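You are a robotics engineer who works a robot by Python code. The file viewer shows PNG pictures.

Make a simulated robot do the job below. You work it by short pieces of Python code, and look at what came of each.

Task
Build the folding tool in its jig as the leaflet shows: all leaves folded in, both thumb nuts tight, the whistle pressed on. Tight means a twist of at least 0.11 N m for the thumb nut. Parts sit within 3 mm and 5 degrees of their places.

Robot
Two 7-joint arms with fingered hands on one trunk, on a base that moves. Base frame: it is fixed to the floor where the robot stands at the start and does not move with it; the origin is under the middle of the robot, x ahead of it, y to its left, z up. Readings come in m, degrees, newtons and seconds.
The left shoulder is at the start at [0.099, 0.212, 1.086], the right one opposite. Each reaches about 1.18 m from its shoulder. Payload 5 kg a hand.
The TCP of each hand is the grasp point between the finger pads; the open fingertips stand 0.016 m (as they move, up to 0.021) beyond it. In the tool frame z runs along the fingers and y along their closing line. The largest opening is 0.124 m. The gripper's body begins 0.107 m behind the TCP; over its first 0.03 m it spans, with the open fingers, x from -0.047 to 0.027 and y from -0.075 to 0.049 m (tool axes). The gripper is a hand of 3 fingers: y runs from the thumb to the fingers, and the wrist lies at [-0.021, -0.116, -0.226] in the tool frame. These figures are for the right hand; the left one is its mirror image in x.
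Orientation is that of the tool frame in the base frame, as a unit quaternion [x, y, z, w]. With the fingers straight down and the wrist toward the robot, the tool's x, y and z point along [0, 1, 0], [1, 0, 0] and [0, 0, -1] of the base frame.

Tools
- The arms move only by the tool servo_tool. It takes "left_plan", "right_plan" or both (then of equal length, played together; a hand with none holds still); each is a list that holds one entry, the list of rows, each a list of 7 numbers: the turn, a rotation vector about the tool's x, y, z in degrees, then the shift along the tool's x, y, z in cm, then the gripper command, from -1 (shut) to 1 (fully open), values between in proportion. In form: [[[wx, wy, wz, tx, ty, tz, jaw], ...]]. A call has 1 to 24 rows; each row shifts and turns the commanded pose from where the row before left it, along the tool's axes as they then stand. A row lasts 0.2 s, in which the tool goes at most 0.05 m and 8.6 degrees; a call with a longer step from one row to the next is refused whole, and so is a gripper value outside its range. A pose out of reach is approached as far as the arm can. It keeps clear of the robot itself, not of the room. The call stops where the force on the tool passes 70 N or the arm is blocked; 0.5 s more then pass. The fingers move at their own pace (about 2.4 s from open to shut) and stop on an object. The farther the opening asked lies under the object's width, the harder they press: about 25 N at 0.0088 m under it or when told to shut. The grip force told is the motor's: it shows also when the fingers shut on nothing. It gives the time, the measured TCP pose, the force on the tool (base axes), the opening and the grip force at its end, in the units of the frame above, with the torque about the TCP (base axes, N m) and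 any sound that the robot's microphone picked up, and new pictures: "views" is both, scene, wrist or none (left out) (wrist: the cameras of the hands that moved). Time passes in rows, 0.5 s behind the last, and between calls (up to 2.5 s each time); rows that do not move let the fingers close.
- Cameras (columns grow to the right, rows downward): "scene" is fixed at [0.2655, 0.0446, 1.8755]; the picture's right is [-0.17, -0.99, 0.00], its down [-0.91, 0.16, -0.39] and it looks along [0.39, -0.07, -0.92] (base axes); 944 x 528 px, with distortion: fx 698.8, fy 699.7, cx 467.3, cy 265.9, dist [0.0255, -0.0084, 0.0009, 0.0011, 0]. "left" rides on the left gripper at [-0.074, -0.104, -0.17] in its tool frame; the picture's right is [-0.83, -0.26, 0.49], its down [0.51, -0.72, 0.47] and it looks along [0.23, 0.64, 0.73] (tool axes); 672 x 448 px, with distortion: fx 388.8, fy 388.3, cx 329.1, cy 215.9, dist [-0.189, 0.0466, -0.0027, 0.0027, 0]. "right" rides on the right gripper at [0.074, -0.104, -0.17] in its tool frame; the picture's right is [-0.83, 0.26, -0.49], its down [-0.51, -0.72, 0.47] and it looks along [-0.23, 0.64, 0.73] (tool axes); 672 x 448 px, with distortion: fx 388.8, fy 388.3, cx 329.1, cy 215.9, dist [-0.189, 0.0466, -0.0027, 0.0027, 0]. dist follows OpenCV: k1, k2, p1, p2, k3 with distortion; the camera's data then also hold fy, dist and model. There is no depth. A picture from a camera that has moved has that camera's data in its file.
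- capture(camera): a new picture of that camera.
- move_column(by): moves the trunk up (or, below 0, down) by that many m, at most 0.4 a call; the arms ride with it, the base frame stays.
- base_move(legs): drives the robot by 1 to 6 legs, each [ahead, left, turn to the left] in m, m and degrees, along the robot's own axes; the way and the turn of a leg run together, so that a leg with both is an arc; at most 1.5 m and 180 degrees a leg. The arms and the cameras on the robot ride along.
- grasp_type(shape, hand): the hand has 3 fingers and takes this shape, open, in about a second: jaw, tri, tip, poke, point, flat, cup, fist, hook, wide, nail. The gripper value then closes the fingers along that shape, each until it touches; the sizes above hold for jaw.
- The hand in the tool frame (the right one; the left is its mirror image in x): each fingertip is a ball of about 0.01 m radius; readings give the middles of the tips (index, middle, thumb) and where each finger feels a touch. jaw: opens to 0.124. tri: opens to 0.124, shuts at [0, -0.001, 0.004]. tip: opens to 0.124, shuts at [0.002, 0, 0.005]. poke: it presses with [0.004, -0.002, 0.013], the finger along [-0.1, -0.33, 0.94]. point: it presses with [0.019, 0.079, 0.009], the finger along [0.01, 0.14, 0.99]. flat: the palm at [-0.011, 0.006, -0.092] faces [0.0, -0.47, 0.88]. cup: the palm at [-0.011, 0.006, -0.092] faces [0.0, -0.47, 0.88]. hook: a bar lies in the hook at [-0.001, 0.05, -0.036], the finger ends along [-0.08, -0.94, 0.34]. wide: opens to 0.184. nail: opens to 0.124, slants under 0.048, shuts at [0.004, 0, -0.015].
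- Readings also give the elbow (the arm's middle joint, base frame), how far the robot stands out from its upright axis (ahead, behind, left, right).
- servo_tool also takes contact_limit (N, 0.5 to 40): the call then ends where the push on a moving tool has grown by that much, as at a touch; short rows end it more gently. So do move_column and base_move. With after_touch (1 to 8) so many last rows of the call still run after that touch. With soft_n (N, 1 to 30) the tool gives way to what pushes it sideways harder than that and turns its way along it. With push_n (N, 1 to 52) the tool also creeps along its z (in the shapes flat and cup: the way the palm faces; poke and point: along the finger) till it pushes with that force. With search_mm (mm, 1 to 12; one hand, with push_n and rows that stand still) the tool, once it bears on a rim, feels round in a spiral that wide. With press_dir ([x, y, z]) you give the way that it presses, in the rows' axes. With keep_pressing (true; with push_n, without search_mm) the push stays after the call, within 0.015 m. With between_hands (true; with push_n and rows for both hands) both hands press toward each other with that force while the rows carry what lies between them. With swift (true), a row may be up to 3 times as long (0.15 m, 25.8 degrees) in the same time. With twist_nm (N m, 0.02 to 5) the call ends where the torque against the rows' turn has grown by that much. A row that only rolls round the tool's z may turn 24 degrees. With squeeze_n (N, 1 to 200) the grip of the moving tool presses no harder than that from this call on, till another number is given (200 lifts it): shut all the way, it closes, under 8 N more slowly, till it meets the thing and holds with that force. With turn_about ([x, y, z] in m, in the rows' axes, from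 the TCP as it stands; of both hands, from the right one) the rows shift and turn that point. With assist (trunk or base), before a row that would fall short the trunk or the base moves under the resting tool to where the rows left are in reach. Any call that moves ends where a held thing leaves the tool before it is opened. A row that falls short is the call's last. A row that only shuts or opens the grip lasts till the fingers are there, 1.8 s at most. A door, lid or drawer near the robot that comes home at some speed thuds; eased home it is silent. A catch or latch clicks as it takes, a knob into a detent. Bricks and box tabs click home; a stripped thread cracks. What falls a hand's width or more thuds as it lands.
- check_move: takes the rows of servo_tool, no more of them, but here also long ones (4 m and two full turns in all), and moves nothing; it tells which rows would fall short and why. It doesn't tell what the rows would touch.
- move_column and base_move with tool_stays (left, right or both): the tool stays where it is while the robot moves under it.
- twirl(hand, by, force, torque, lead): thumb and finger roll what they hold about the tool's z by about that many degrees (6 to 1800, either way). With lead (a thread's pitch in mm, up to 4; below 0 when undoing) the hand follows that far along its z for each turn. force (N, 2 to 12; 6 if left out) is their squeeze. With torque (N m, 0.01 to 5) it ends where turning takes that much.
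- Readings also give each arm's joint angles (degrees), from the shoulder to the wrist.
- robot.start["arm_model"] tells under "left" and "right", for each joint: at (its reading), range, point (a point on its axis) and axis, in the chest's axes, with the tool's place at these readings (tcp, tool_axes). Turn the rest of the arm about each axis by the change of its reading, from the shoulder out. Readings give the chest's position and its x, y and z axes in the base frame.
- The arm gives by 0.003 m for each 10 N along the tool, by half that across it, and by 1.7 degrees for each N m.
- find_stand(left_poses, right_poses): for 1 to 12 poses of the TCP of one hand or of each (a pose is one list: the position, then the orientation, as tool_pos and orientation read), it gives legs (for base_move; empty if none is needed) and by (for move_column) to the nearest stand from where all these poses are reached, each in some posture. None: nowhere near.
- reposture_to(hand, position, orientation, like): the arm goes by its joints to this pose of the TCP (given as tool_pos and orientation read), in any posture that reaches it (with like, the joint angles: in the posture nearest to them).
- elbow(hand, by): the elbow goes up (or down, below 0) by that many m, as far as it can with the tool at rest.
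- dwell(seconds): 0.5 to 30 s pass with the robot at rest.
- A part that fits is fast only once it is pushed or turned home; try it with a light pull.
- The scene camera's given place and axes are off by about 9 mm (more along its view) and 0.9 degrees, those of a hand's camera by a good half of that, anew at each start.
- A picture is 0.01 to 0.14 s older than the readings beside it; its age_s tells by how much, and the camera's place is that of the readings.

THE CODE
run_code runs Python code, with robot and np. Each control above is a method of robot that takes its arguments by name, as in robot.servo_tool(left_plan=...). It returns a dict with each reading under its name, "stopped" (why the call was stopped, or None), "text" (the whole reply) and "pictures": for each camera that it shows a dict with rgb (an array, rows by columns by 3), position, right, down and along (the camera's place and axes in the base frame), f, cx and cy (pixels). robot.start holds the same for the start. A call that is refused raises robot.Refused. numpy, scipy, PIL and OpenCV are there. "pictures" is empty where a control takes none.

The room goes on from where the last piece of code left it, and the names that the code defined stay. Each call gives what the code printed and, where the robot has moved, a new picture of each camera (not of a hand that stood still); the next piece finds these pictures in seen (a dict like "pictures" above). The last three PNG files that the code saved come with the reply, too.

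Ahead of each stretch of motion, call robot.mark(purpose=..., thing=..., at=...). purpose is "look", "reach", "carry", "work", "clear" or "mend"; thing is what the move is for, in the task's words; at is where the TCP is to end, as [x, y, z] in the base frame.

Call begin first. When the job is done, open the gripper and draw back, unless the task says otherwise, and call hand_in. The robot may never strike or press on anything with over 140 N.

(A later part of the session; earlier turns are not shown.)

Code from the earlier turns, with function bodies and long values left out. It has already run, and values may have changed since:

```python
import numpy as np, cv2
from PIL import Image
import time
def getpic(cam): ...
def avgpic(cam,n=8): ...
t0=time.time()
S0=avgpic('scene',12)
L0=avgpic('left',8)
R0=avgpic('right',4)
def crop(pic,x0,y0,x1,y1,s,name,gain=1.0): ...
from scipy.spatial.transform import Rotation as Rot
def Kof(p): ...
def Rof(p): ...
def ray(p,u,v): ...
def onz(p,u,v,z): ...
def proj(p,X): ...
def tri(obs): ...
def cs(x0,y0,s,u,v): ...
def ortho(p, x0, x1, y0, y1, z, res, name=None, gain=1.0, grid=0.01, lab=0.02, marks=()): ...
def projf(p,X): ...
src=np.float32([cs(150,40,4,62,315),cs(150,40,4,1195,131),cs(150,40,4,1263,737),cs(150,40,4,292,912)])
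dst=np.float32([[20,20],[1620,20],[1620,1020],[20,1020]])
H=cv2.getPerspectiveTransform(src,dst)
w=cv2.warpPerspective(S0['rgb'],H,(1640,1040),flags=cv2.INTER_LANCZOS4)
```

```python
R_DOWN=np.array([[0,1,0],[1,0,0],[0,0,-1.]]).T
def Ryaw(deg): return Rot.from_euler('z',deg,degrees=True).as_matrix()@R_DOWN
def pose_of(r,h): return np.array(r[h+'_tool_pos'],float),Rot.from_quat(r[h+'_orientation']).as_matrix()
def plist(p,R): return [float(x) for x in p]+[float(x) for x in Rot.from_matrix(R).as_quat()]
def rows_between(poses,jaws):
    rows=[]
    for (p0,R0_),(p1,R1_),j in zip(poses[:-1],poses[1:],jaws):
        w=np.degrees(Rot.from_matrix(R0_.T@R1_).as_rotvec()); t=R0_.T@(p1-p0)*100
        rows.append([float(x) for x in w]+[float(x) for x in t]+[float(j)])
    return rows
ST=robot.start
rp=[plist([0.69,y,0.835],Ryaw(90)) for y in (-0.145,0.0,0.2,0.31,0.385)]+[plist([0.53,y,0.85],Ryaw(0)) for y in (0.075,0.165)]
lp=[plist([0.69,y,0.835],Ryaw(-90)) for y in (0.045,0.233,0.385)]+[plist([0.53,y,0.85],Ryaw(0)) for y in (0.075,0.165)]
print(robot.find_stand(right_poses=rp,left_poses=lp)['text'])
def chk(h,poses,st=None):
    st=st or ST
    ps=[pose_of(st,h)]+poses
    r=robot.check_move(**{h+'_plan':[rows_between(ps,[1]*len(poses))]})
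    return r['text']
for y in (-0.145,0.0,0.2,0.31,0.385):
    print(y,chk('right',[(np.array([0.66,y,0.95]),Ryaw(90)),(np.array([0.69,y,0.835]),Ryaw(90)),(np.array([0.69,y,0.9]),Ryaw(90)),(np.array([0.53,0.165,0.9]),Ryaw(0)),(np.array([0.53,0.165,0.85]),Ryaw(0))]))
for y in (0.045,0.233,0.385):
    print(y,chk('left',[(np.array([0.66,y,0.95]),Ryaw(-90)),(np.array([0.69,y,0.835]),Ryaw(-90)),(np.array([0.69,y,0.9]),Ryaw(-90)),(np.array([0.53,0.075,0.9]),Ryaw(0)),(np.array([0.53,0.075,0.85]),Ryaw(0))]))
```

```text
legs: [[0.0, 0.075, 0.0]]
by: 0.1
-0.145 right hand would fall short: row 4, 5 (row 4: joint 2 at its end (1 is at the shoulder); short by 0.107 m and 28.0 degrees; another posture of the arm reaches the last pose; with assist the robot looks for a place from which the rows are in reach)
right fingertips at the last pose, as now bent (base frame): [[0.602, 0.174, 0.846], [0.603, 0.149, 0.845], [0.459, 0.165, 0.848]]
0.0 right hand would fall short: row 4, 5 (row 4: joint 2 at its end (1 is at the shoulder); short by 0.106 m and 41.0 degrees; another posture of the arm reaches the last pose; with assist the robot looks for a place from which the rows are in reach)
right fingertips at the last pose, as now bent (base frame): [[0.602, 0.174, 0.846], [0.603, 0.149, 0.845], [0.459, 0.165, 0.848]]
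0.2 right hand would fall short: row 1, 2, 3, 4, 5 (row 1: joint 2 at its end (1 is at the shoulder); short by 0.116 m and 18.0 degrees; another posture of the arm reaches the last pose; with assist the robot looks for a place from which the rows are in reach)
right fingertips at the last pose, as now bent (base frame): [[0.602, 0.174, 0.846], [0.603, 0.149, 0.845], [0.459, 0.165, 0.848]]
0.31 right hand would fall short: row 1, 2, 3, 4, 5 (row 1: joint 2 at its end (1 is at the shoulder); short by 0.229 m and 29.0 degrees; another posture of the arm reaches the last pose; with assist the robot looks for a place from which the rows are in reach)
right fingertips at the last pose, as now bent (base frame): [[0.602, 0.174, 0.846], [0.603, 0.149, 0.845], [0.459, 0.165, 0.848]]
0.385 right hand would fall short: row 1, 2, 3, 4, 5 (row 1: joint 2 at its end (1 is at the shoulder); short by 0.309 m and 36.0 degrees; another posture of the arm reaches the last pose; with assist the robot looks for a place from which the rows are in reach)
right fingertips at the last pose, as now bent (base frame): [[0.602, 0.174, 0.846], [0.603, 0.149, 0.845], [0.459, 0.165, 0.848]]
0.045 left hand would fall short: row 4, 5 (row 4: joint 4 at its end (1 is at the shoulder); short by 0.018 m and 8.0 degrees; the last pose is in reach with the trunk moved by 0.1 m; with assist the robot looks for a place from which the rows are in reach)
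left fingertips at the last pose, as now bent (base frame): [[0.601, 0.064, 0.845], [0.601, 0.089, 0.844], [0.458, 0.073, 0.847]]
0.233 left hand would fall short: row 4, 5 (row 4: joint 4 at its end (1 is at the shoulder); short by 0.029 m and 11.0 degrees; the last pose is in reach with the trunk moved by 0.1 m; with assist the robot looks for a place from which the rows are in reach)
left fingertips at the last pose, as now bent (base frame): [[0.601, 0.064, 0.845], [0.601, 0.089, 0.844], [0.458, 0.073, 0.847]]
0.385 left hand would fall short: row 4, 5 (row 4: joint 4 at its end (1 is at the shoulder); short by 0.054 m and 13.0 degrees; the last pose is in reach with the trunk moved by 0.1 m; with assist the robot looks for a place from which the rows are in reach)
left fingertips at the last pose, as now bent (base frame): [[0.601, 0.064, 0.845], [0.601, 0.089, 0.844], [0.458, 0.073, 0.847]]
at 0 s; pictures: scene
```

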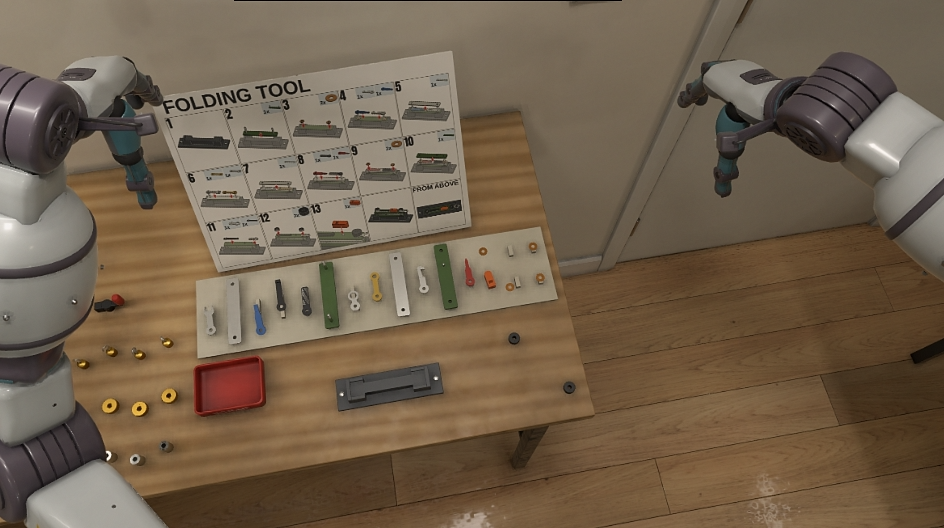

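```python
from scipy.optimize import least_squares
AM=robot.start['arm_model']
def rotax(a,th):
    K=np.array([[0,-a[2],a[1]],[a[2],0,-a[0]],[-a[1],a[0],0]]); return np.eye(3)+np.sin(th)*K+(1-np.cos(th))*K@K
class Arm:
    def __init__(s,m):
        s.q0=np.array(m['at']);s.rng=np.array(m['range']);s.pt=np.array(m['point']);s.ax=np.array(m['axis']);s.ax/=np.linalg.norm(s.ax,axis=1)[:,None]
        s.tcp=np.array(m['tcp']);U,_,Vt=np.linalg.svd(np.array(m['tool_axes']).T);s.R=U@Vt
    def fk(s,q,ch):
        cp,cR=ch;R=cR.copy();t=cp.copy();pts=[];axs=[]
        for i in range(7):
            pts.append(R@s.pt[i]+t);axs.append(R@s.ax[i])
            Ri=rotax(s.ax[i],np.radians(q[i]-s.q0[i])); t=t+R@(s.pt[i]-Ri@s.pt[i]);R=R@Ri
        return R@s.tcp+t,R@s.R,np.array(pts),np.array(axs)
    def ik(s,p,Rt,q,ch,it=60,null=0.0):
        q=np.array(q,float)
        for k in range(it):
            pp,RR,pts,axs=s.fk(q,ch)
            e=np.r_[p-pp,0.3*Rot.from_matrix(Rt@RR.T).as_rotvec()]
            if np.linalg.norm(e)<1e-4 and (null==0 or k>25): break
            J=np.r_[np.cross(axs,pp-pts).T,0.3*axs.T]
            Jp=J.T@np.linalg.inv(J@J.T+1e-4*np.eye(6))
            dq=Jp@e
            if null:
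                lo=q-s.rng[:,0];hi=s.rng[:,1]-q
                g=np.exp(-lo/15)-np.exp(-hi/15)
                dq+=(np.eye(7)-Jp@J)@g*null*(k<25)
            dq*=min(1,0.3/max(np.abs(dq).max(),1e-9))
            q=np.clip(q+np.degrees(dq),s.rng[:,0],s.rng[:,1])
        pp,RR,pts,axs=s.fk(q,ch)
        e=np.r_[p-pp,0.3*Rot.from_matrix(Rt@RR.T).as_rotvec()]
        return q,np.linalg.norm(e),min((q-s.rng[:,0]).min(),(s.rng[:,1]-q).min()),pts
ARM={h:Arm(AM[h]) for h in ('left','right')}
def chest(r): return np.array(r['chest position']),np.array(r['chest axes']).T
CH=chest(ST)
for h in ARM: print(ARM[h].fk(ST[h+'_joint angles'],CH)[0],ST[h+'_tool_pos'],ARM[h].fk(ST[h+'_joint angles'],CH)[2])
rng=np.random.default_rng(0)
def sols(h,p,R,ch,n=25):
    out=[]
    for _ in range(n):
        A=ARM[h];q,e,m,pts=A.ik(np.array(p),R,rng.uniform(A.rng[:,0],A.rng[:,1]),ch,null=0.3)
        if e<1e-3 and not any(np.abs(q-o[0]).max()<25 for o in out): out.append((q,m,pts[3]))
    return sorted(out,key=lambda o:-o[1])
for h,p,yaw in [('right',[0.53,0.165,0.85],0),('right',[0.53,0.165,0.85],90),('right',[0.69,0.31,0.835],90),('right',[0.69,-0.1,0.835],90),('left',[0.53,0.075,0.85],0),('left',[0.69,0.045,0.835],-90),('left',[0.69,0.35,0.835],-90)]:
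    print(h,p,yaw)
    for q,m,el in sols(h,p,Ryaw(yaw),CH)[:5]: print('   ',np.round(q),round(m),el)
```

```text
[0.7876 0.3377 1.1785] [0.7877, 0.3395, 1.1794] [[0.0989 0.1278 1.0859]
 [0.0989 0.2116 1.0859]
 [0.2042 0.3067 1.0646]
 [0.4671 0.5163 1.0438]
 [0.5516 0.4814 1.1574]
 [0.6719 0.3593 1.404 ]
 [0.705  0.3593 1.3601]]
[ 0.727  -0.3784  1.0938] [0.7263, -0.3783, 1.0947] [[ 0.0989 -0.1281  1.0859]
 [ 0.0989 -0.2118  1.0859]
 [ 0.1255 -0.3346  1.1554]
 [ 0.2218 -0.6112  1.3216]
 [ 0.3583 -0.5611  1.333 ]
 [ 0.6112 -0.3999  1.3193]
 [ 0.6443 -0.3998  1.2754]]
right [0.53, 0.165, 0.85] 0
    [ 139.   10. -101.  127. -118.   93.  -61.] 17 [ 0.5661 -0.258   1.185 ]
    [ 140.    9. -102.  127.   63.  -91.  120.] 17 [ 0.564  -0.2558  1.1954]
    [ 113.   10.  -81.  127.   46. -115.  103.] 0 [ 0.5648 -0.2627  0.983 ]
right [0.53, 0.165, 0.85] 90
    [ 143.   24. -109.  120.   95.  -35.    4.] 24 [ 0.5343 -0.3739  1.2058]
    [  81.    8.  -44.  120. -117.  101.  171.] 1 [ 0.4535 -0.2514  0.7652]
right [0.69, 0.31, 0.835] 90
    [110.   4. -72.  83.  81. -69. -16.] 27 [ 0.5625 -0.2113  0.9623]
    [ 148.   -1. -123.   83.  -37.   29.  143.] 22 [ 0.5488 -0.1728  1.248 ]
    [ 101.   -0.  -59.   83. -109.   79.  161.] 11 [ 0.5384 -0.1791  0.8963]
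    [ 132.    6. -100.   83.  -72.   45.  162.] 10 [ 0.577  -0.2231  1.1244]
right [0.69, -0.1, 0.835] 90
    [106.  48. -67. 106. 101. -71. -38.] 38 [ 0.4269 -0.5464  0.9827]
    [115.  50. -78. 106. -74.  65. 141.] 31 [ 0.4287 -0.5552  1.0268]
    [ 86.  36. -37. 106. -93.  92. 144.] 23 [ 0.4219 -0.4774  0.8507]
    [-36. 133.  64. 106. 127. -47. -50.] 14 [ 0.4349 -0.5424  1.1753]
    [-26. 137.  50. 106. -40.  40. 121.] 10 [ 0.4376 -0.5168  1.2357]
left [0.53, 0.075, 0.85] 0
left [0.69, 0.045, 0.835] -90
    [100.  40. -58. 105.  93. -77. -32.] 38 [0.4526 0.4962 0.9307]
    [ 132.   45. -101.  105.  -65.   51.  141.] 31 [0.4626 0.5229 1.1177]
    [-40. 137.  69. 105. 122. -46. -43.] 10 [0.4637 0.5142 1.1604]
    [-35. 139.  62. 105. -52.  42. 133.] 8 [0.4642 0.5036 1.1932]
left [0.69, 0.35, 0.835] -90
    [127.  69. -94.  97. 124. -71. -69.] 40 [0.3066 0.644  1.0869]
    [ 132.   68. -100.   97.  -54.   69.  110.] 38 [0.3075 0.6434 1.1001]
    [102.  67. -62.  97. 114. -80. -63.] 35 [0.306  0.6381 1.0127]
    [-31. 114.  58.  97. -46.  63. 105.] 33 [0.3129 0.6357 1.1531]
    [ 92.  63. -47.  97. -71.  85. 119.] 30 [0.3087 0.6277 0.9717]
at 0 s; pictures: none, as the robot has not moved
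```

```python
RP=[([0.69,y,0.835],90) for y in (-0.12,0.1,0.385)]+[([0.53,y,z],0) for y in (0.075,0.165) for z in (0.85,0.92)]
LP=[([0.69,y,0.835],-90) for y in (0.045,0.385)]+[([0.53,y,z],0) for y in (0.075,0.165) for z in (0.85,0.92)]
def best(h,p,yaw,ch,seeds):
    b=(-99,None)
    for q in seeds:
        q,e,m,pts=ARM[h].ik(np.array(p),Ryaw(yaw),q,ch,null=0.3)
        if e<1e-3 and m>b[0]: b=(m,q)
    return b
seeds=[[120,30,-80,110,80,-80,30],[135,30,-100,110,60,-90,90]]
for dz in (0,0.1,0.2):
  for dx in (0,-0.08,-0.16):
    for dy in (0.0,0.08,0.14):
        ch=(CH[0]+[dx,dy,dz],CH[1])
        print(dz,dx,dy,[round(best('right',p,y,ch,seeds)[0]) for p,y in RP],[round(best('left',p,y,ch,seeds)[0]) for p,y in LP])
```

```text
0 0 0.0 [38, 43, 20, 8, 9, 17, 17] [39, 40, -99, -99, -99, -99]
0 0 0.08 [40, 40, 30, 2, 2, 9, 9] [41, 44, 2, 3, -99, -99]
0 0 0.14 [42, 39, 37, -99, -99, 4, 4] [43, 41, 7, 8, 0, 1]
0 -0.08 0.0 [49, 48, 15, 17, 18, 25, 24] [50, 36, 8, 8, 6, 6]
0 -0.08 0.08 [46, 49, 26, 11, 12, 18, 18] [49, 41, 12, 13, 8, 8]
0 -0.08 0.14 [43, 50, 33, 8, 9, 13, 14] [49, 44, 16, 17, 10, 11]
0 -0.16 0.0 [44, 42, 4, 27, 27, 28, 27] [47, 32, 19, 19, 17, 18]
0 -0.16 0.08 [41, 48, 18, 22, 23, 28, 27] [48, 36, 23, 23, 19, 19]
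0 -0.16 0.14 [38, 47, 26, 19, 20, 24, 24] [42, 39, 26, 27, 21, 22]
0.1 0 0.0 [40, 45, 20, 10, 8, 19, 17] [41, 43, -99, -99, -99, -99]
0.1 0 0.08 [42, 42, 29, 4, 2, 11, 9] [43, 46, 4, 3, -99, -99]
0.1 0 0.14 [44, 41, 36, 0, -99, 6, 4] [45, 43, 9, 7, 2, 1]
0.1 -0.08 0.0 [52, 48, 15, 19, 17, 26, 25] [54, 41, 10, 8, 8, 6]
0.1 -0.08 0.08 [49, 54, 25, 13, 12, 20, 18] [54, 44, 14, 12, 10, 8]
0.1 -0.08 0.14 [46, 54, 32, 10, 9, 15, 14] [48, 47, 18, 16, 12, 10]
0.1 -0.16 0.0 [50, 41, 1, 29, 27, 30, 29] [52, 37, 21, 19, 19, 17]
0.1 -0.16 0.08 [47, 48, 17, 24, 22, 30, 28] [47, 42, 24, 23, 20, 19]
0.1 -0.16 0.14 [44, 53, 25, 21, 20, 26, 24] [41, 45, 28, 27, 23, 21]
0.2 0 0.0 [45, 50, 18, 15, 11, 21, 20] [45, 49, 6, 1, 3, -99]
0.2 0 0.08 [46, 47, 28, 9, 5, 16, 12] [47, 51, 10, 6, 5, 1]
0.2 0 0.14 [49, 45, 35, 6, 2, 11, 7] [50, 48, 14, 10, 8, 4]
0.2 -0.08 0.0 [54, 46, 12, 24, 20, 27, 26] [56, 43, 15, 11, 13, 9]
0.2 -0.08 0.08 [51, 53, 23, 18, 14, 24, 21] [52, 47, 19, 15, 15, 11]
0.2 -0.08 0.14 [49, 56, 30, 15, 12, 20, 16] [46, 50, 23, 19, 17, 13]
0.2 -0.16 0.0 [50, 39, -99, 33, 30, 33, 31] [52, 41, 25, 22, 24, 20]
0.2 -0.16 0.08 [47, 46, 13, 28, 25, 34, 31] [45, 44, 29, 25, 25, 22]
0.2 -0.16 0.14 [45, 51, 22, 26, 22, 30, 27] [39, 46, 33, 29, 27, 24]
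at 0 s; pictures: none, as the robot has not moved
```

```python
def brief(r,hs=('left','right')):
    print('t',r['t'],'stopped',r['stopped'])
    for h in hs:
        p,R=pose_of(r,h)
        e=Rot.from_matrix(R@R_DOWN.T).as_euler('ZYX',degrees=True)
        print(h,p,'ypr',np.round(e,2),'F',r[h+'_contact_force'],'T',r[h+'_ft_torque'],'open',r[h+'_opening'],'grip',r[h+'_gripper_force'])
        print('   q',r[h+'_joint angles'],'elbow',r[h+'_elbow'],'tips',r[h+'_fingertips'])
robot.mark(purpose='reach',thing='folding tool parts and jig (take a stand)',at=[0.726,-0.378,1.195])
ST=robot.move_column(by=0.1)
print(ST['text'])
CH=chest(ST)
print(ARM['right'].fk(ST['right_joint angles'],CH)[2][1])
```

```text
t: 1.8
left_tool_pos: [0.7881, 0.3362, 1.2776]
left_orientation: [0.706, 0.708, -0.002, -0.001]
left_contact_force: [-0.3, 0.5, 0.2]
left_ft_torque: [0.01, 0.02, 0.02]
left_opening: 0.1238
left_gripper_force: 0.1
left_shape: jaw
left_fingertips: [[-0.0089, 0.0707, 0.0047], [0.0155, 0.0717, 0.0049], [-0.0003, -0.0722, 0.0017]]
left_joint angles: [109.9, 38.7, -25.8, 92.6, 51.6, -115.2, 24.0]
left_elbow: [0.4642, 0.4976, 1.1367]
right_tool_pos: [0.7292, -0.3782, 1.1935]
right_orientation: [0.707, 0.707, -0.001, -0.002]
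right_contact_force: [0.4, 0.6, 0.1]
right_ft_torque: [0.0, 0.02, 0.02]
right_opening: 0.1238
right_gripper_force: 0.2
right_shape: jaw
right_fingertips: [[0.0092, 0.071, 0.0042], [-0.0162, 0.072, 0.0046], [0.0003, -0.0717, 0.0016]]
right_joint angles: [9.7, 124.3, 30.2, 106.3, 99.9, -54.6, 38.2]
right_elbow: [0.2145, -0.5967, 1.4356]
trunk travel left (down, up): [-0.375, 0.188]
robot x, y, heading: [0.0005, 0.0013, -0.1]
stands out: [0.884, 0.278, 0.593, 0.693]
chest position: [0.0664, 0.0012, 1.1917]
chest axes: [[0.8555, 0.0, -0.5178], [0.0, 1.0, 0.0], [0.5178, 0.0, 0.8555]]
[ 0.0835 -0.2105  1.1813]
at 2 s; pictures: scene, right, left
```

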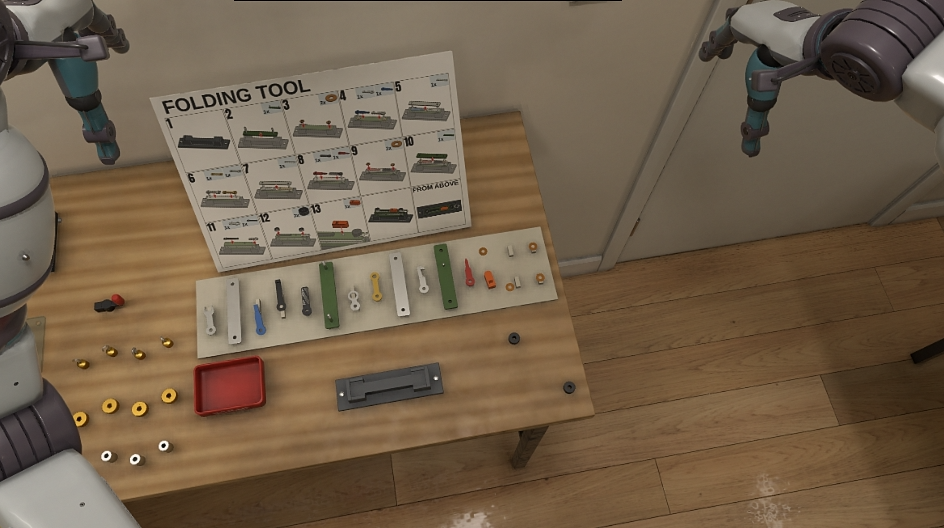

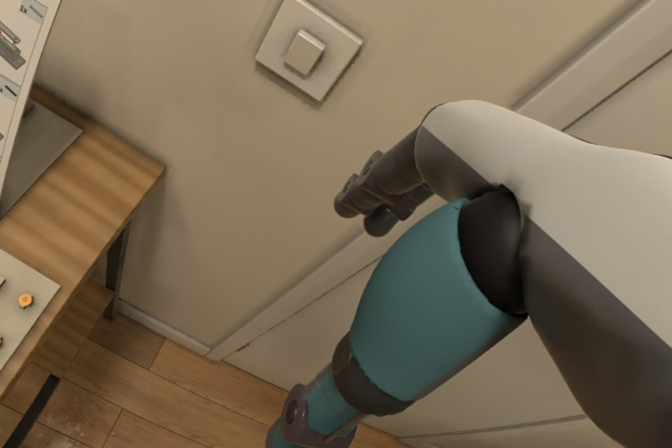

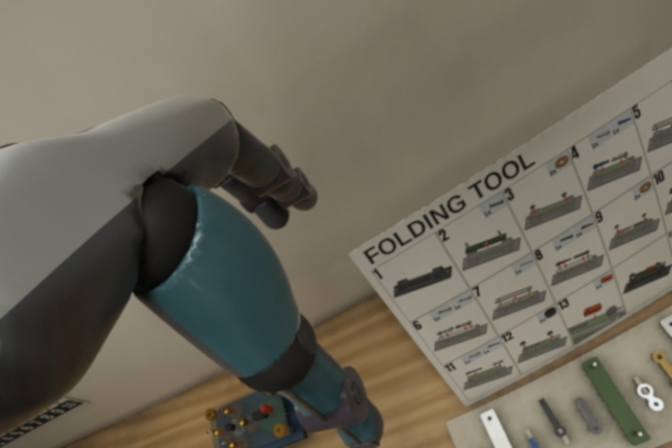

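```python
import pickle
PICS={}
def keep(tag,cam,n=4):
    p=avgpic(cam,n); p['cam']=cam
    if cam!='scene': p['tp'],p['tR']=pose_of(ST,cam); p['tips']=np.array(ST[cam+'_fingertips'])
    PICS[tag]=p; return p
S0['cam']='scene';PICS['S0']=S0
for t,p,h in (('L0',L0,'left'),('R0',R0,'right')):
    p['cam']=h;p['tp'],p['tR']=pose_of(robot.start,h);PICS[t]=p
keep('L1','left',4);keep('R1','right',3);keep('S1','scene',3)
robot.mark(purpose='reach',thing='folding tool parts and jig (take a stand)',at=[0.609,-0.268,1.194])
ST=robot.base_move(legs=[[-0.12,0.11,0]])
print(ST['text']); CH=chest(ST)
print({a:b for a,b in ST['pictures']['scene'].items() if a!='rgb'})
```

```text
t: 4.1
left_tool_pos: [0.6719, 0.4494, 1.2784]
left_orientation: [0.706, 0.708, -0.001, -0.001]
left_contact_force: [-0.3, -0.2, -0.1]
left_ft_torque: [0.0, 0.04, -0.03]
left_opening: 0.1238
left_gripper_force: 0.0
left_shape: jaw
left_fingertips: [[-0.0089, 0.0707, 0.0047], [0.0155, 0.0717, 0.0049], [-0.0003, -0.0722, 0.0017]]
left_joint angles: [109.9, 38.8, -25.7, 92.6, 51.7, -115.2, 23.9]
left_elbow: [0.3488, 0.6094, 1.1388]
right_tool_pos: [0.61, -0.267, 1.1939]
right_orientation: [0.707, 0.707, 0.0, -0.001]
right_contact_force: [0.2, 0.5, -0.6]
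right_ft_torque: [0.0, 0.0, 0.0]
right_opening: 0.1238
right_gripper_force: 0.2
right_shape: jaw
right_fingertips: [[0.0092, 0.071, 0.0042], [-0.0162, 0.072, 0.0046], [0.0003, -0.0717, 0.0016]]
right_joint angles: [9.8, 124.3, 30.2, 106.3, 99.9, -54.6, 38.2]
right_elbow: [0.0998, -0.4842, 1.4381]
trunk travel left (down, up): [-0.376, 0.187]
robot x, y, heading: [-0.1164, 0.1124, 0.0]
stands out: [0.884, 0.278, 0.593, 0.693]
chest position: [-0.0523, 0.1117, 1.1921]
chest axes: [[0.8556, 0.0002, -0.5176], [-0.0001, 1.0, 0.0002], [0.5176, -0.0001, 0.8556]]
{'position': array([0.2655, 0.0446, 1.8755]), 'right': array([-0.1702, -0.9854,  0.    ]), 'down': array([-0.9069,  0.1566, -0.3911]), 'along': array([ 0.3854, -0.0665, -0.9203]), 'f': 698.8, 'cx': 467.3, 'cy': 265.9, 'fy': 699.7, 'dist': array([ 0.0255, -0.0084,  0.0009,  0.0011,  0.    ]), 'model': 'radial', 'age_s': 0.05}
at 4 s; pictures: scene, right, left
```

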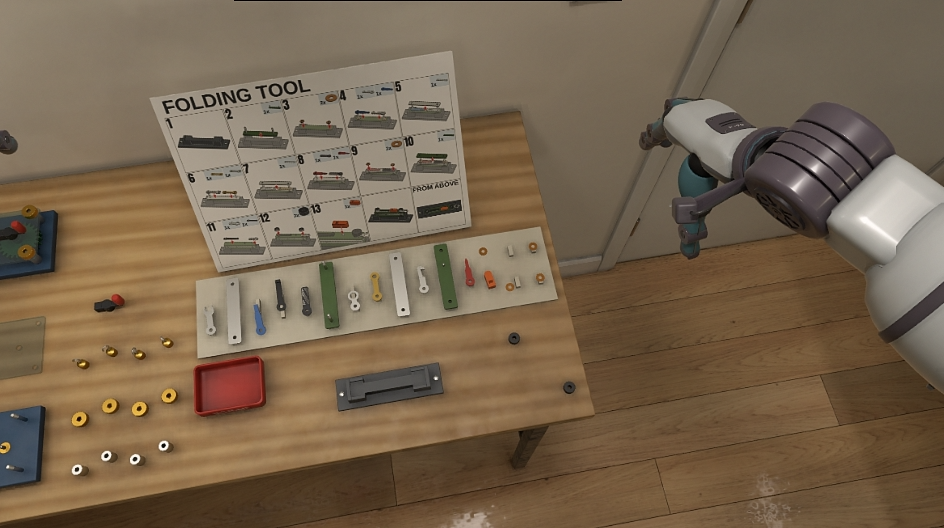

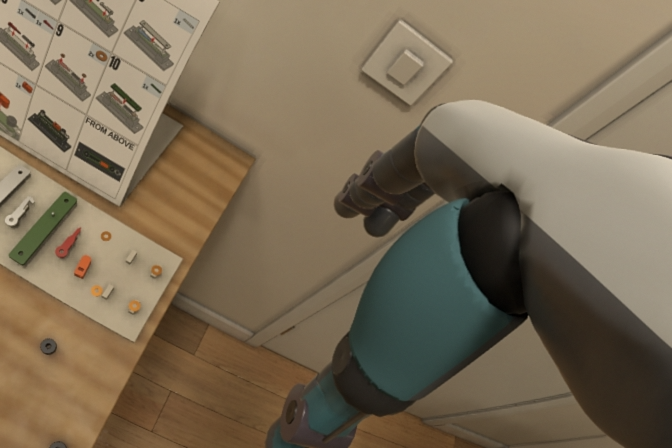

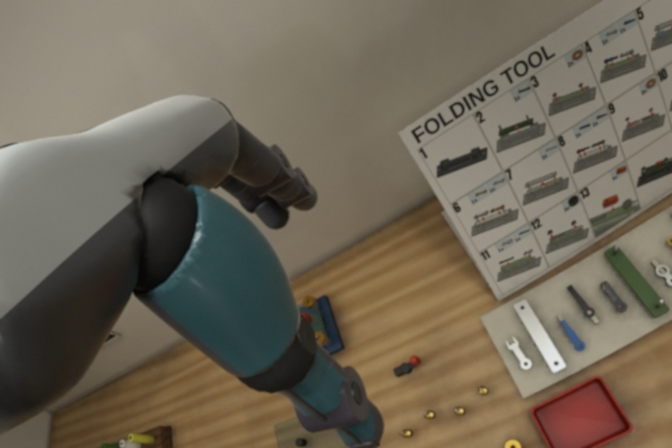

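```python
keep('L2','left',6);keep('R2','right',6);keep('S2','scene',6)
S2=PICS['S2'];R2=PICS['R2'];L2=PICS['L2']
def cropa(pic,x0,y0,x1,y1,s,gain=1.0):
    im=pic['rgb'] if isinstance(pic,dict) else pic
    c=cv2.resize(im[y0:y1,x0:x1],None,fx=s,fy=s,interpolation=cv2.INTER_LANCZOS4)
    return np.clip(c.astype(np.float32)*gain,0,255).astype(np.uint8)
Image.fromarray(np.hstack([cropa(S0,340,80,400,135,13,1.4),cropa(S0,195,165,255,220,13,1.4)])).save('a.png')
crop(R2,0,0,230,350,4,'b.png',1.3)
print('TL',tri([(S2,151,97),(L2,399,132),(PICS['L1'],349,254)]))
print('BL',tri([(S2,218,271.5),(L2,499,299),(PICS['L1'],463,405)]))
print('BR',tri([(S2,470.5,226.5),(R2,120,205)]))
```

```text
TL (array([0.9046, 0.3614, 1.1183]), [0.012305652364858862, 0.006582518437238334, 0.00579348062610477])
BL (array([0.7652, 0.362 , 0.8436]), [0.008775354253650641, 0.008461972665095418, 0.0036154465804818106])
BR (array([ 0.7844, -0.0502,  0.8118]), [0.002688271011170904, 0.0026882710111707777])
at 4 s; pictures: a.png, b.png
```

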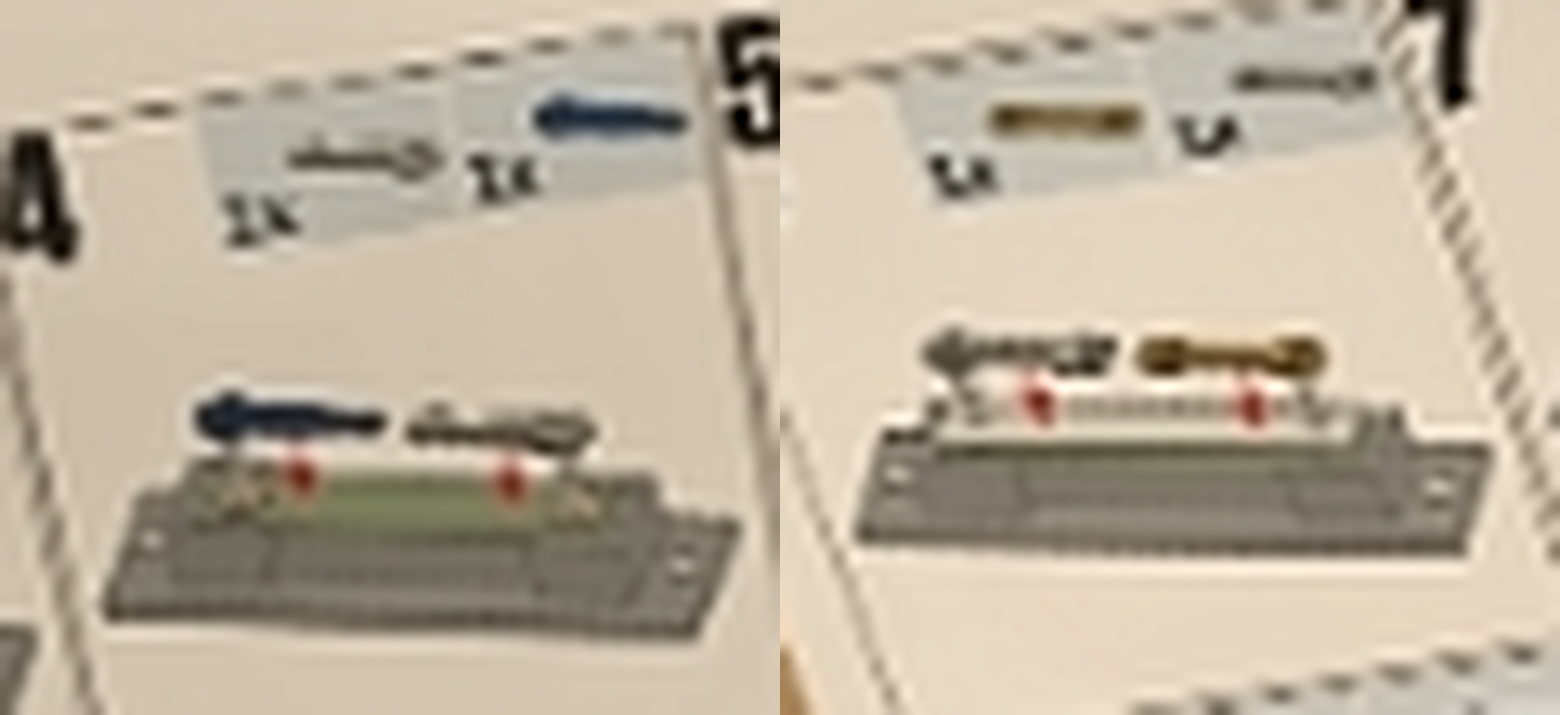

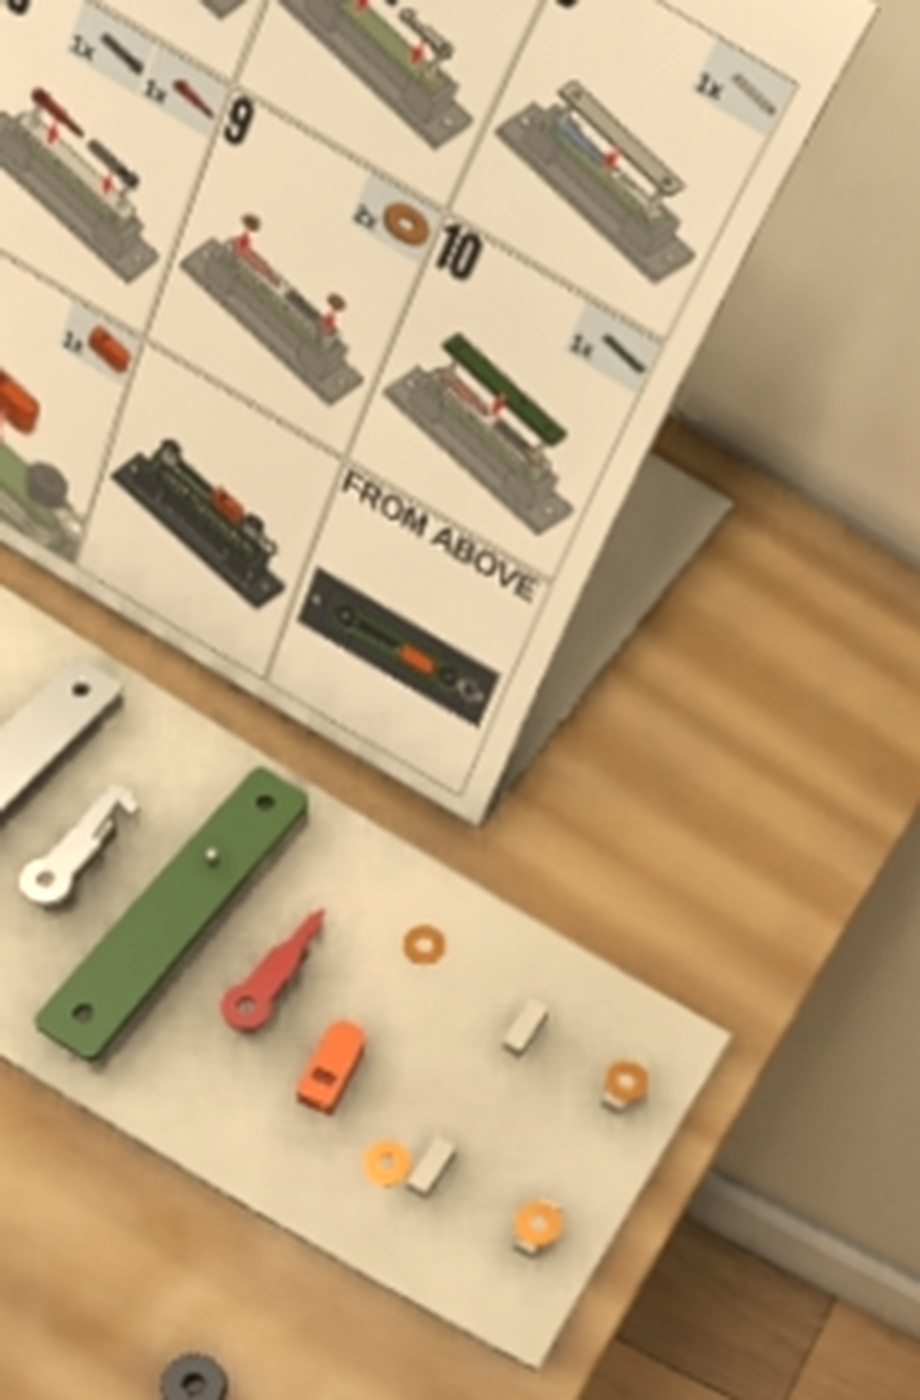

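```python
p1=np.array([0.58,0.05,1.02]);Rt=Ryaw(10)
for q,m,el in sols('right',p1,Rt,CH,30)[:6]: print(np.round(q),round(m),el)
for p,yaw in [([0.69,0.196,0.835],90),([0.53,0.12,0.85],0),([0.69,0.385,0.835],90),([0.69,-0.14,0.835],90)]:
    m,q=best('right',p,yaw,CH,seeds); print(p,yaw,np.round(q),m,ARM['right'].fk(q,CH)[2][3])
```

```text
[ 119.   44.  -79.  120. -120.   84. -114.] 24 [ 0.3336 -0.4068  1.1748]
[120.  44. -80. 120.  60. -83.  66.] 24 [ 0.3329 -0.4077  1.1817]
[  94.   35.  -49.  120.   48. -102.   52.] 13 [ 0.3409 -0.3487  1.0177]
[-34. 138.  69. 120.  68. -65.  75.] 9 [ 0.3122 -0.3972  1.3272]
[-66. 137. 107. 120.  58. -87.  64.] 0 [ 0.3361 -0.4016  1.1455]
[0.69, 0.196, 0.835] 90 [111.  22. -89.  74. 108. -57. -46.] 45.052680970533636 [ 0.4149 -0.2462  1.1031]
[0.53, 0.12, 0.85] 0 [113.  34. -95. 123.  42. -86.  92.] 20.91944350571326 [ 0.3748 -0.3407  1.1177]
[0.69, 0.385, 0.835] 90 [111.   1. -87.  57. 103. -57. -42.] 24.454923728574233 [ 0.4361 -0.0762  1.0951]
[0.69, -0.14, 0.835] 90 [110.  48. -87.  75. 119. -68. -71.] 44.82767243460211 [ 0.3077 -0.4293  1.1172]
at 4 s; pictures: none, as the robot has not moved
```

```python
robot.mark(purpose='reach',thing='base scale (green, with posts)',at=[0.58,0.05,1.02])
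ST=robot.reposture_to(hand='right',position=[0.58,0.05,1.02],orientation=plist(p1,Rt)[3:],like=[120,44,-80,120,60,-83,66])
brief(ST,['right']); print(ST['chest position'])
CMD={'right':(p1.copy(),Rt.copy()),'left':(np.array([0.672,0.449,1.278]),Ryaw(0))}
R3=keep('R3','right',6)
crop(R3,0,0,400,448,3,'a.png',1.2)
```

```text
t 11.2 stopped None
right [0.5799 0.0494 1.0201] ypr [ 9.73 -0.15 -0.18] F [-0.3, 0.3, -0.1] T [0.02, -0.03, 0.01] open 0.1238 grip 0.0
   q [117.0, 43.7, -76.8, 120.6, 58.7, -84.9, 65.3] elbow [0.3377, -0.4066, 1.1642] tips [[0.0092, 0.071, 0.0042], [-0.0162, 0.072, 0.0046], [0.0003, -0.0717, 0.0016]]
[-0.0528, 0.112, 1.1924]
at 11 s; pictures: scene, right, a.png
```

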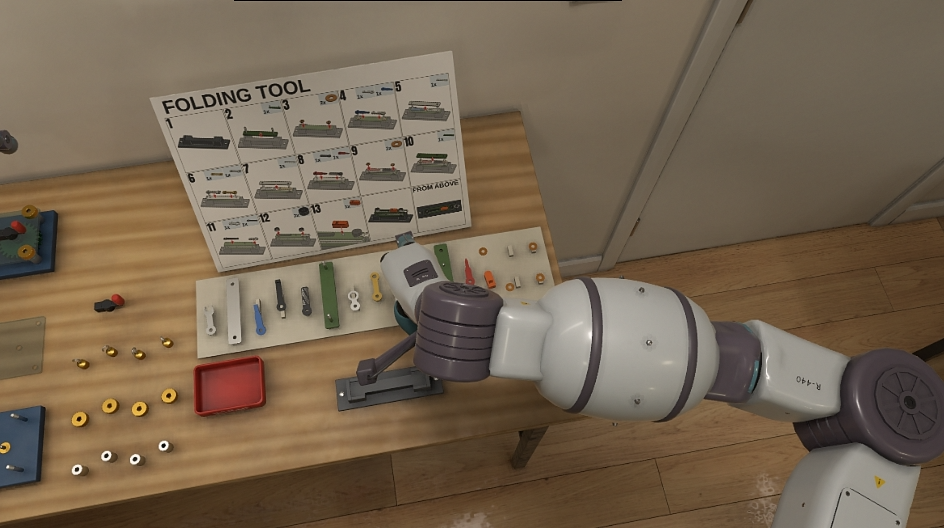

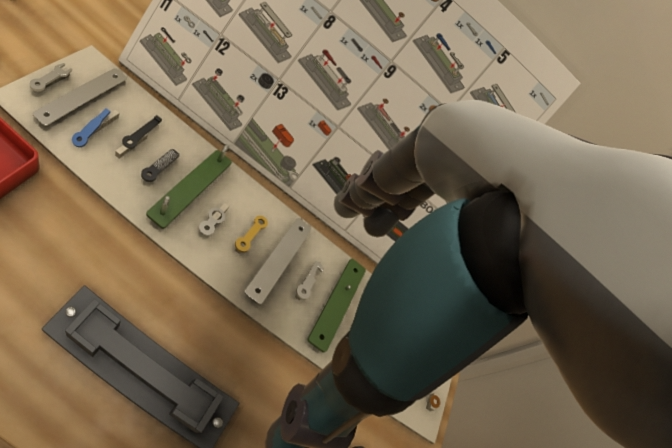

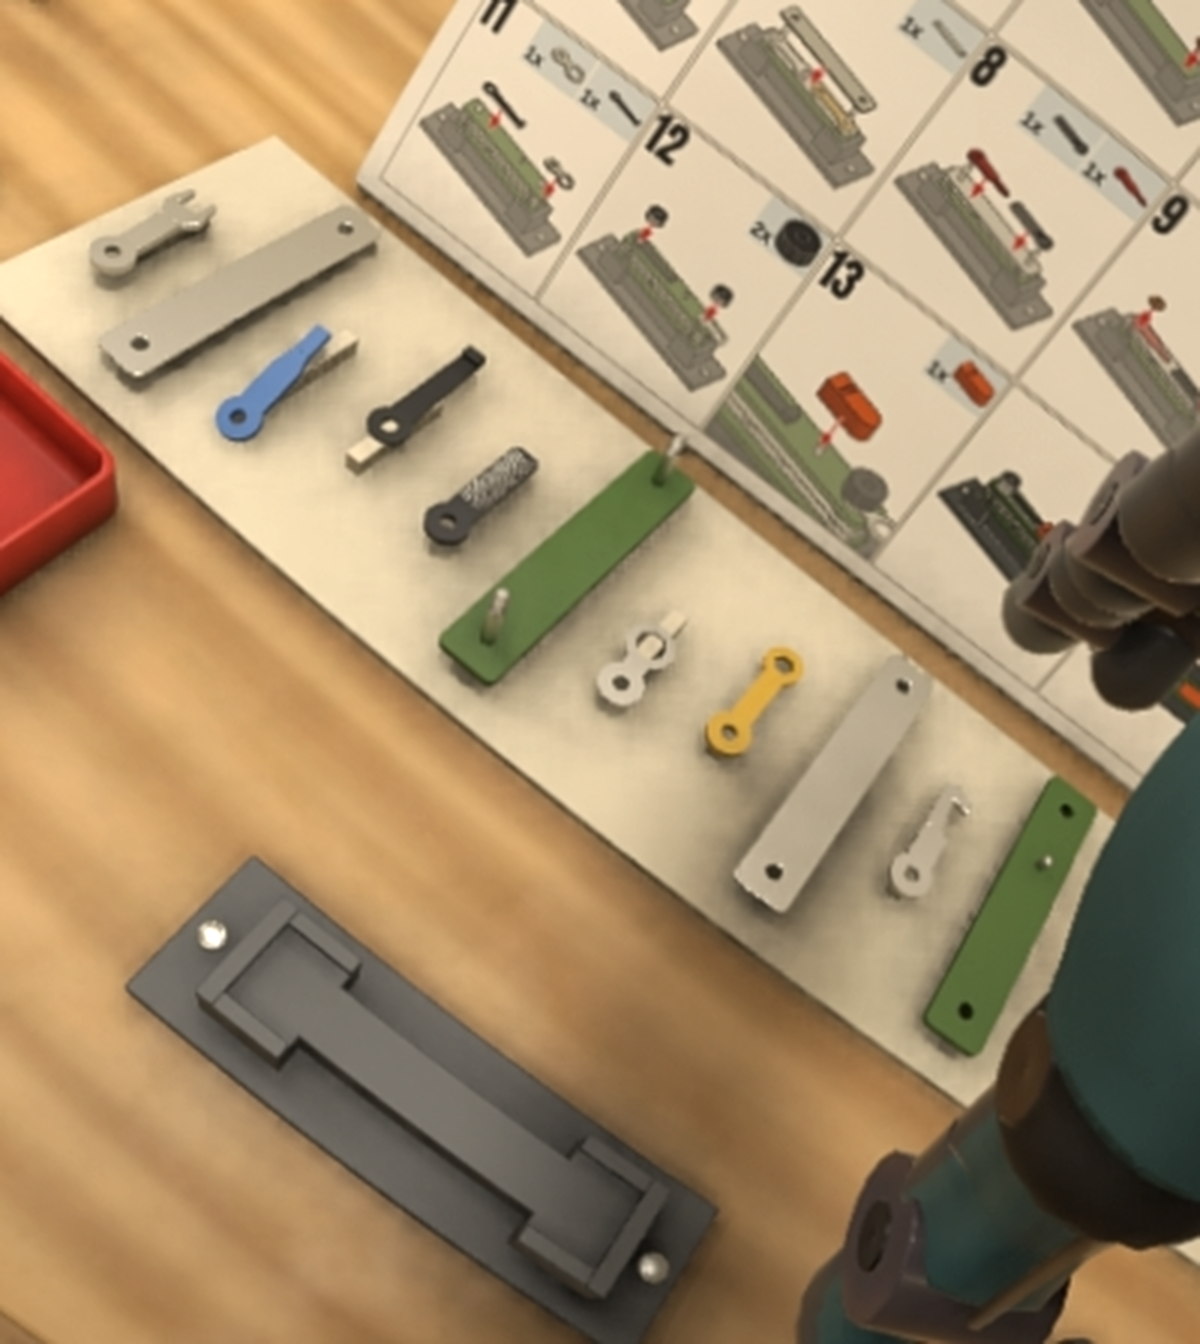

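```python
from scipy.spatial.transform import Slerp
def jv(op): return float(np.clip(op/0.062-1,-1,1))
JAW={'right':1.0,'left':1.0}
def bez(ctrl,s):
    P=np.array(ctrl,float)
    while len(P)>1: P=P[:-1]*(1-s)+P[1:]*s
    return P[0]
def mkpath(p0,R0_,ctrl,R1_,vmax=0.04,wmax=8.2,rot=(0,1),nmin=2):
    """Bezier from p0 through control points ctrl (last = end); turn over the share rot of the time; eased."""
    C=[p0]+[np.array(c,float) for c in ctrl]
    ss=np.linspace(0,1,200);PP=np.array([bez(C,s) for s in ss])
    L=np.r_[0,np.cumsum(np.linalg.norm(np.diff(PP,axis=0),axis=1))]
    rv=Rot.from_matrix(R1_@R0_.T).as_rotvec()
    def trap(t,a=0.25):
        t=np.clip(t,0,1);v=1/(1-a)
        return np.where(t<a,0.5*v*t*t/a,np.where(t>1-a,1-0.5*v*(1-t)**2/a,v*(t-a/2)))
    for N in range(nmin,60):
        t=np.linspace(0,1,N+1)
        d=trap(t,0.35)*L[-1]
        ps=np.stack([np.interp(d,L,PP[:,k]) for k in range(3)],1) if L[-1]>1e-9 else np.tile(p0,(N+1,1))
        f=trap((t-rot[0])/(rot[1]-rot[0]),0.15)
        if np.linalg.norm(np.diff(ps,axis=0),axis=1).max()<=vmax+1e-9 and np.diff(f).max()*np.degrees(np.linalg.norm(rv))<=wmax: break
    return [(ps[i],Rot.from_rotvec(rv*f[i]).as_matrix()@R0_) for i in range(N+1)]
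LOG=[]
def run(h,poses,jaws=None,**kw):
    global ST
    n=len(poses)-1
    if jaws is None: jaws=JAW[h]
    if np.isscalar(jaws): jaws=[jaws]*n
    rows=rows_between(poses,jaws)
    assert n<=24,n
    ST=robot.servo_tool(**{h+'_plan':[rows]},**kw)
    JAW[h]=jaws[-1]
    CMD[h]=(poses[-1][0].copy(),poses[-1][1].copy())
    LOG.append((h,CMD[h],pose_of(ST,h),ST['stopped']))
    if ST['stopped'] or 'short' in ST['text']: print('!!',ST['stopped'],[l for l in ST['text'].split('\n') if 'short' in l])
    return ST
def go(h,ctrl,R1_=None,jaw=None,vmax=0.04,rot=(0,1),nmin=2,wmax=8.2,**kw):
    p0,R0_=CMD[h]
    if R1_ is None: R1_=R0_
    if np.isscalar(ctrl[0]): ctrl=[ctrl]
    return run(h,mkpath(p0,R0_,ctrl,R1_,vmax,wmax,rot,nmin),jaw,**kw)
def show(h):
    p,R=pose_of(ST,h);c,Rc=CMD[h]
    e=Rot.from_matrix(R@R_DOWN.T).as_euler('ZYX',degrees=True)
    print('t',ST['t'],h,p,'-cmd mm',np.round((p-c)*1000,1),'ypr',np.round(e,2),'F',ST[h+'_contact_force'],'T',ST[h+'_ft_torque'],'open',ST[h+'_opening'],'grip',ST[h+'_gripper_force'])
    print('   q',ST[h+'_joint angles'],'elbow',ST[h+'_elbow'],'tips',ST[h+'_fingertips'])
    ex=[l for l in ST['text'].split('\n') if not any(l.startswith(k) for k in ('t:','left_tool','right_tool','left_ori','right_ori','left_con','right_con','left_ft','right_ft','left_op','right_op','left_gr','right_gr','left_sh','right_sh','left_fingertips','right_fingertips','left_jo','right_jo','left_el','right_el','trunk tr','robot x','stands','chest'))]
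    if ex: print('   ',ex)
robot.mark(purpose='reach',thing='base scale (green, with posts)',at=[0.692,0.196,0.885])
go('right',[[0.66,0.16,0.98],[0.692,0.196,0.885]],Ryaw(90),jv(0.042))
show('right')
R4=keep('R4','right',6)
crop(R4,0,0,672,448,2.4,'a.png',1.2)
```

```text
t 13.9 right [0.6905 0.1945 0.8859] -cmd mm [-1.5 -1.5  0.9] ypr [90.   -0.11  0.  ] F [-0.1, -0.5, -0.4] T [-0.02, 0.01, 0.02] open 0.0423 grip 0.0
   q [106.5, 21.7, -74.9, 75.8, 98.5, -67.0, -42.2] elbow [0.409, -0.2449, 1.0762] tips [[0.008, 0.0306, 0.0048], [-0.0158, 0.0313, 0.0055], [0.0004, -0.0322, 0.0036]]
    ["right joints allow a turn about the tool's z of: [210.0, -120.0]"]
at 14 s; pictures: scene, right, a.png
```

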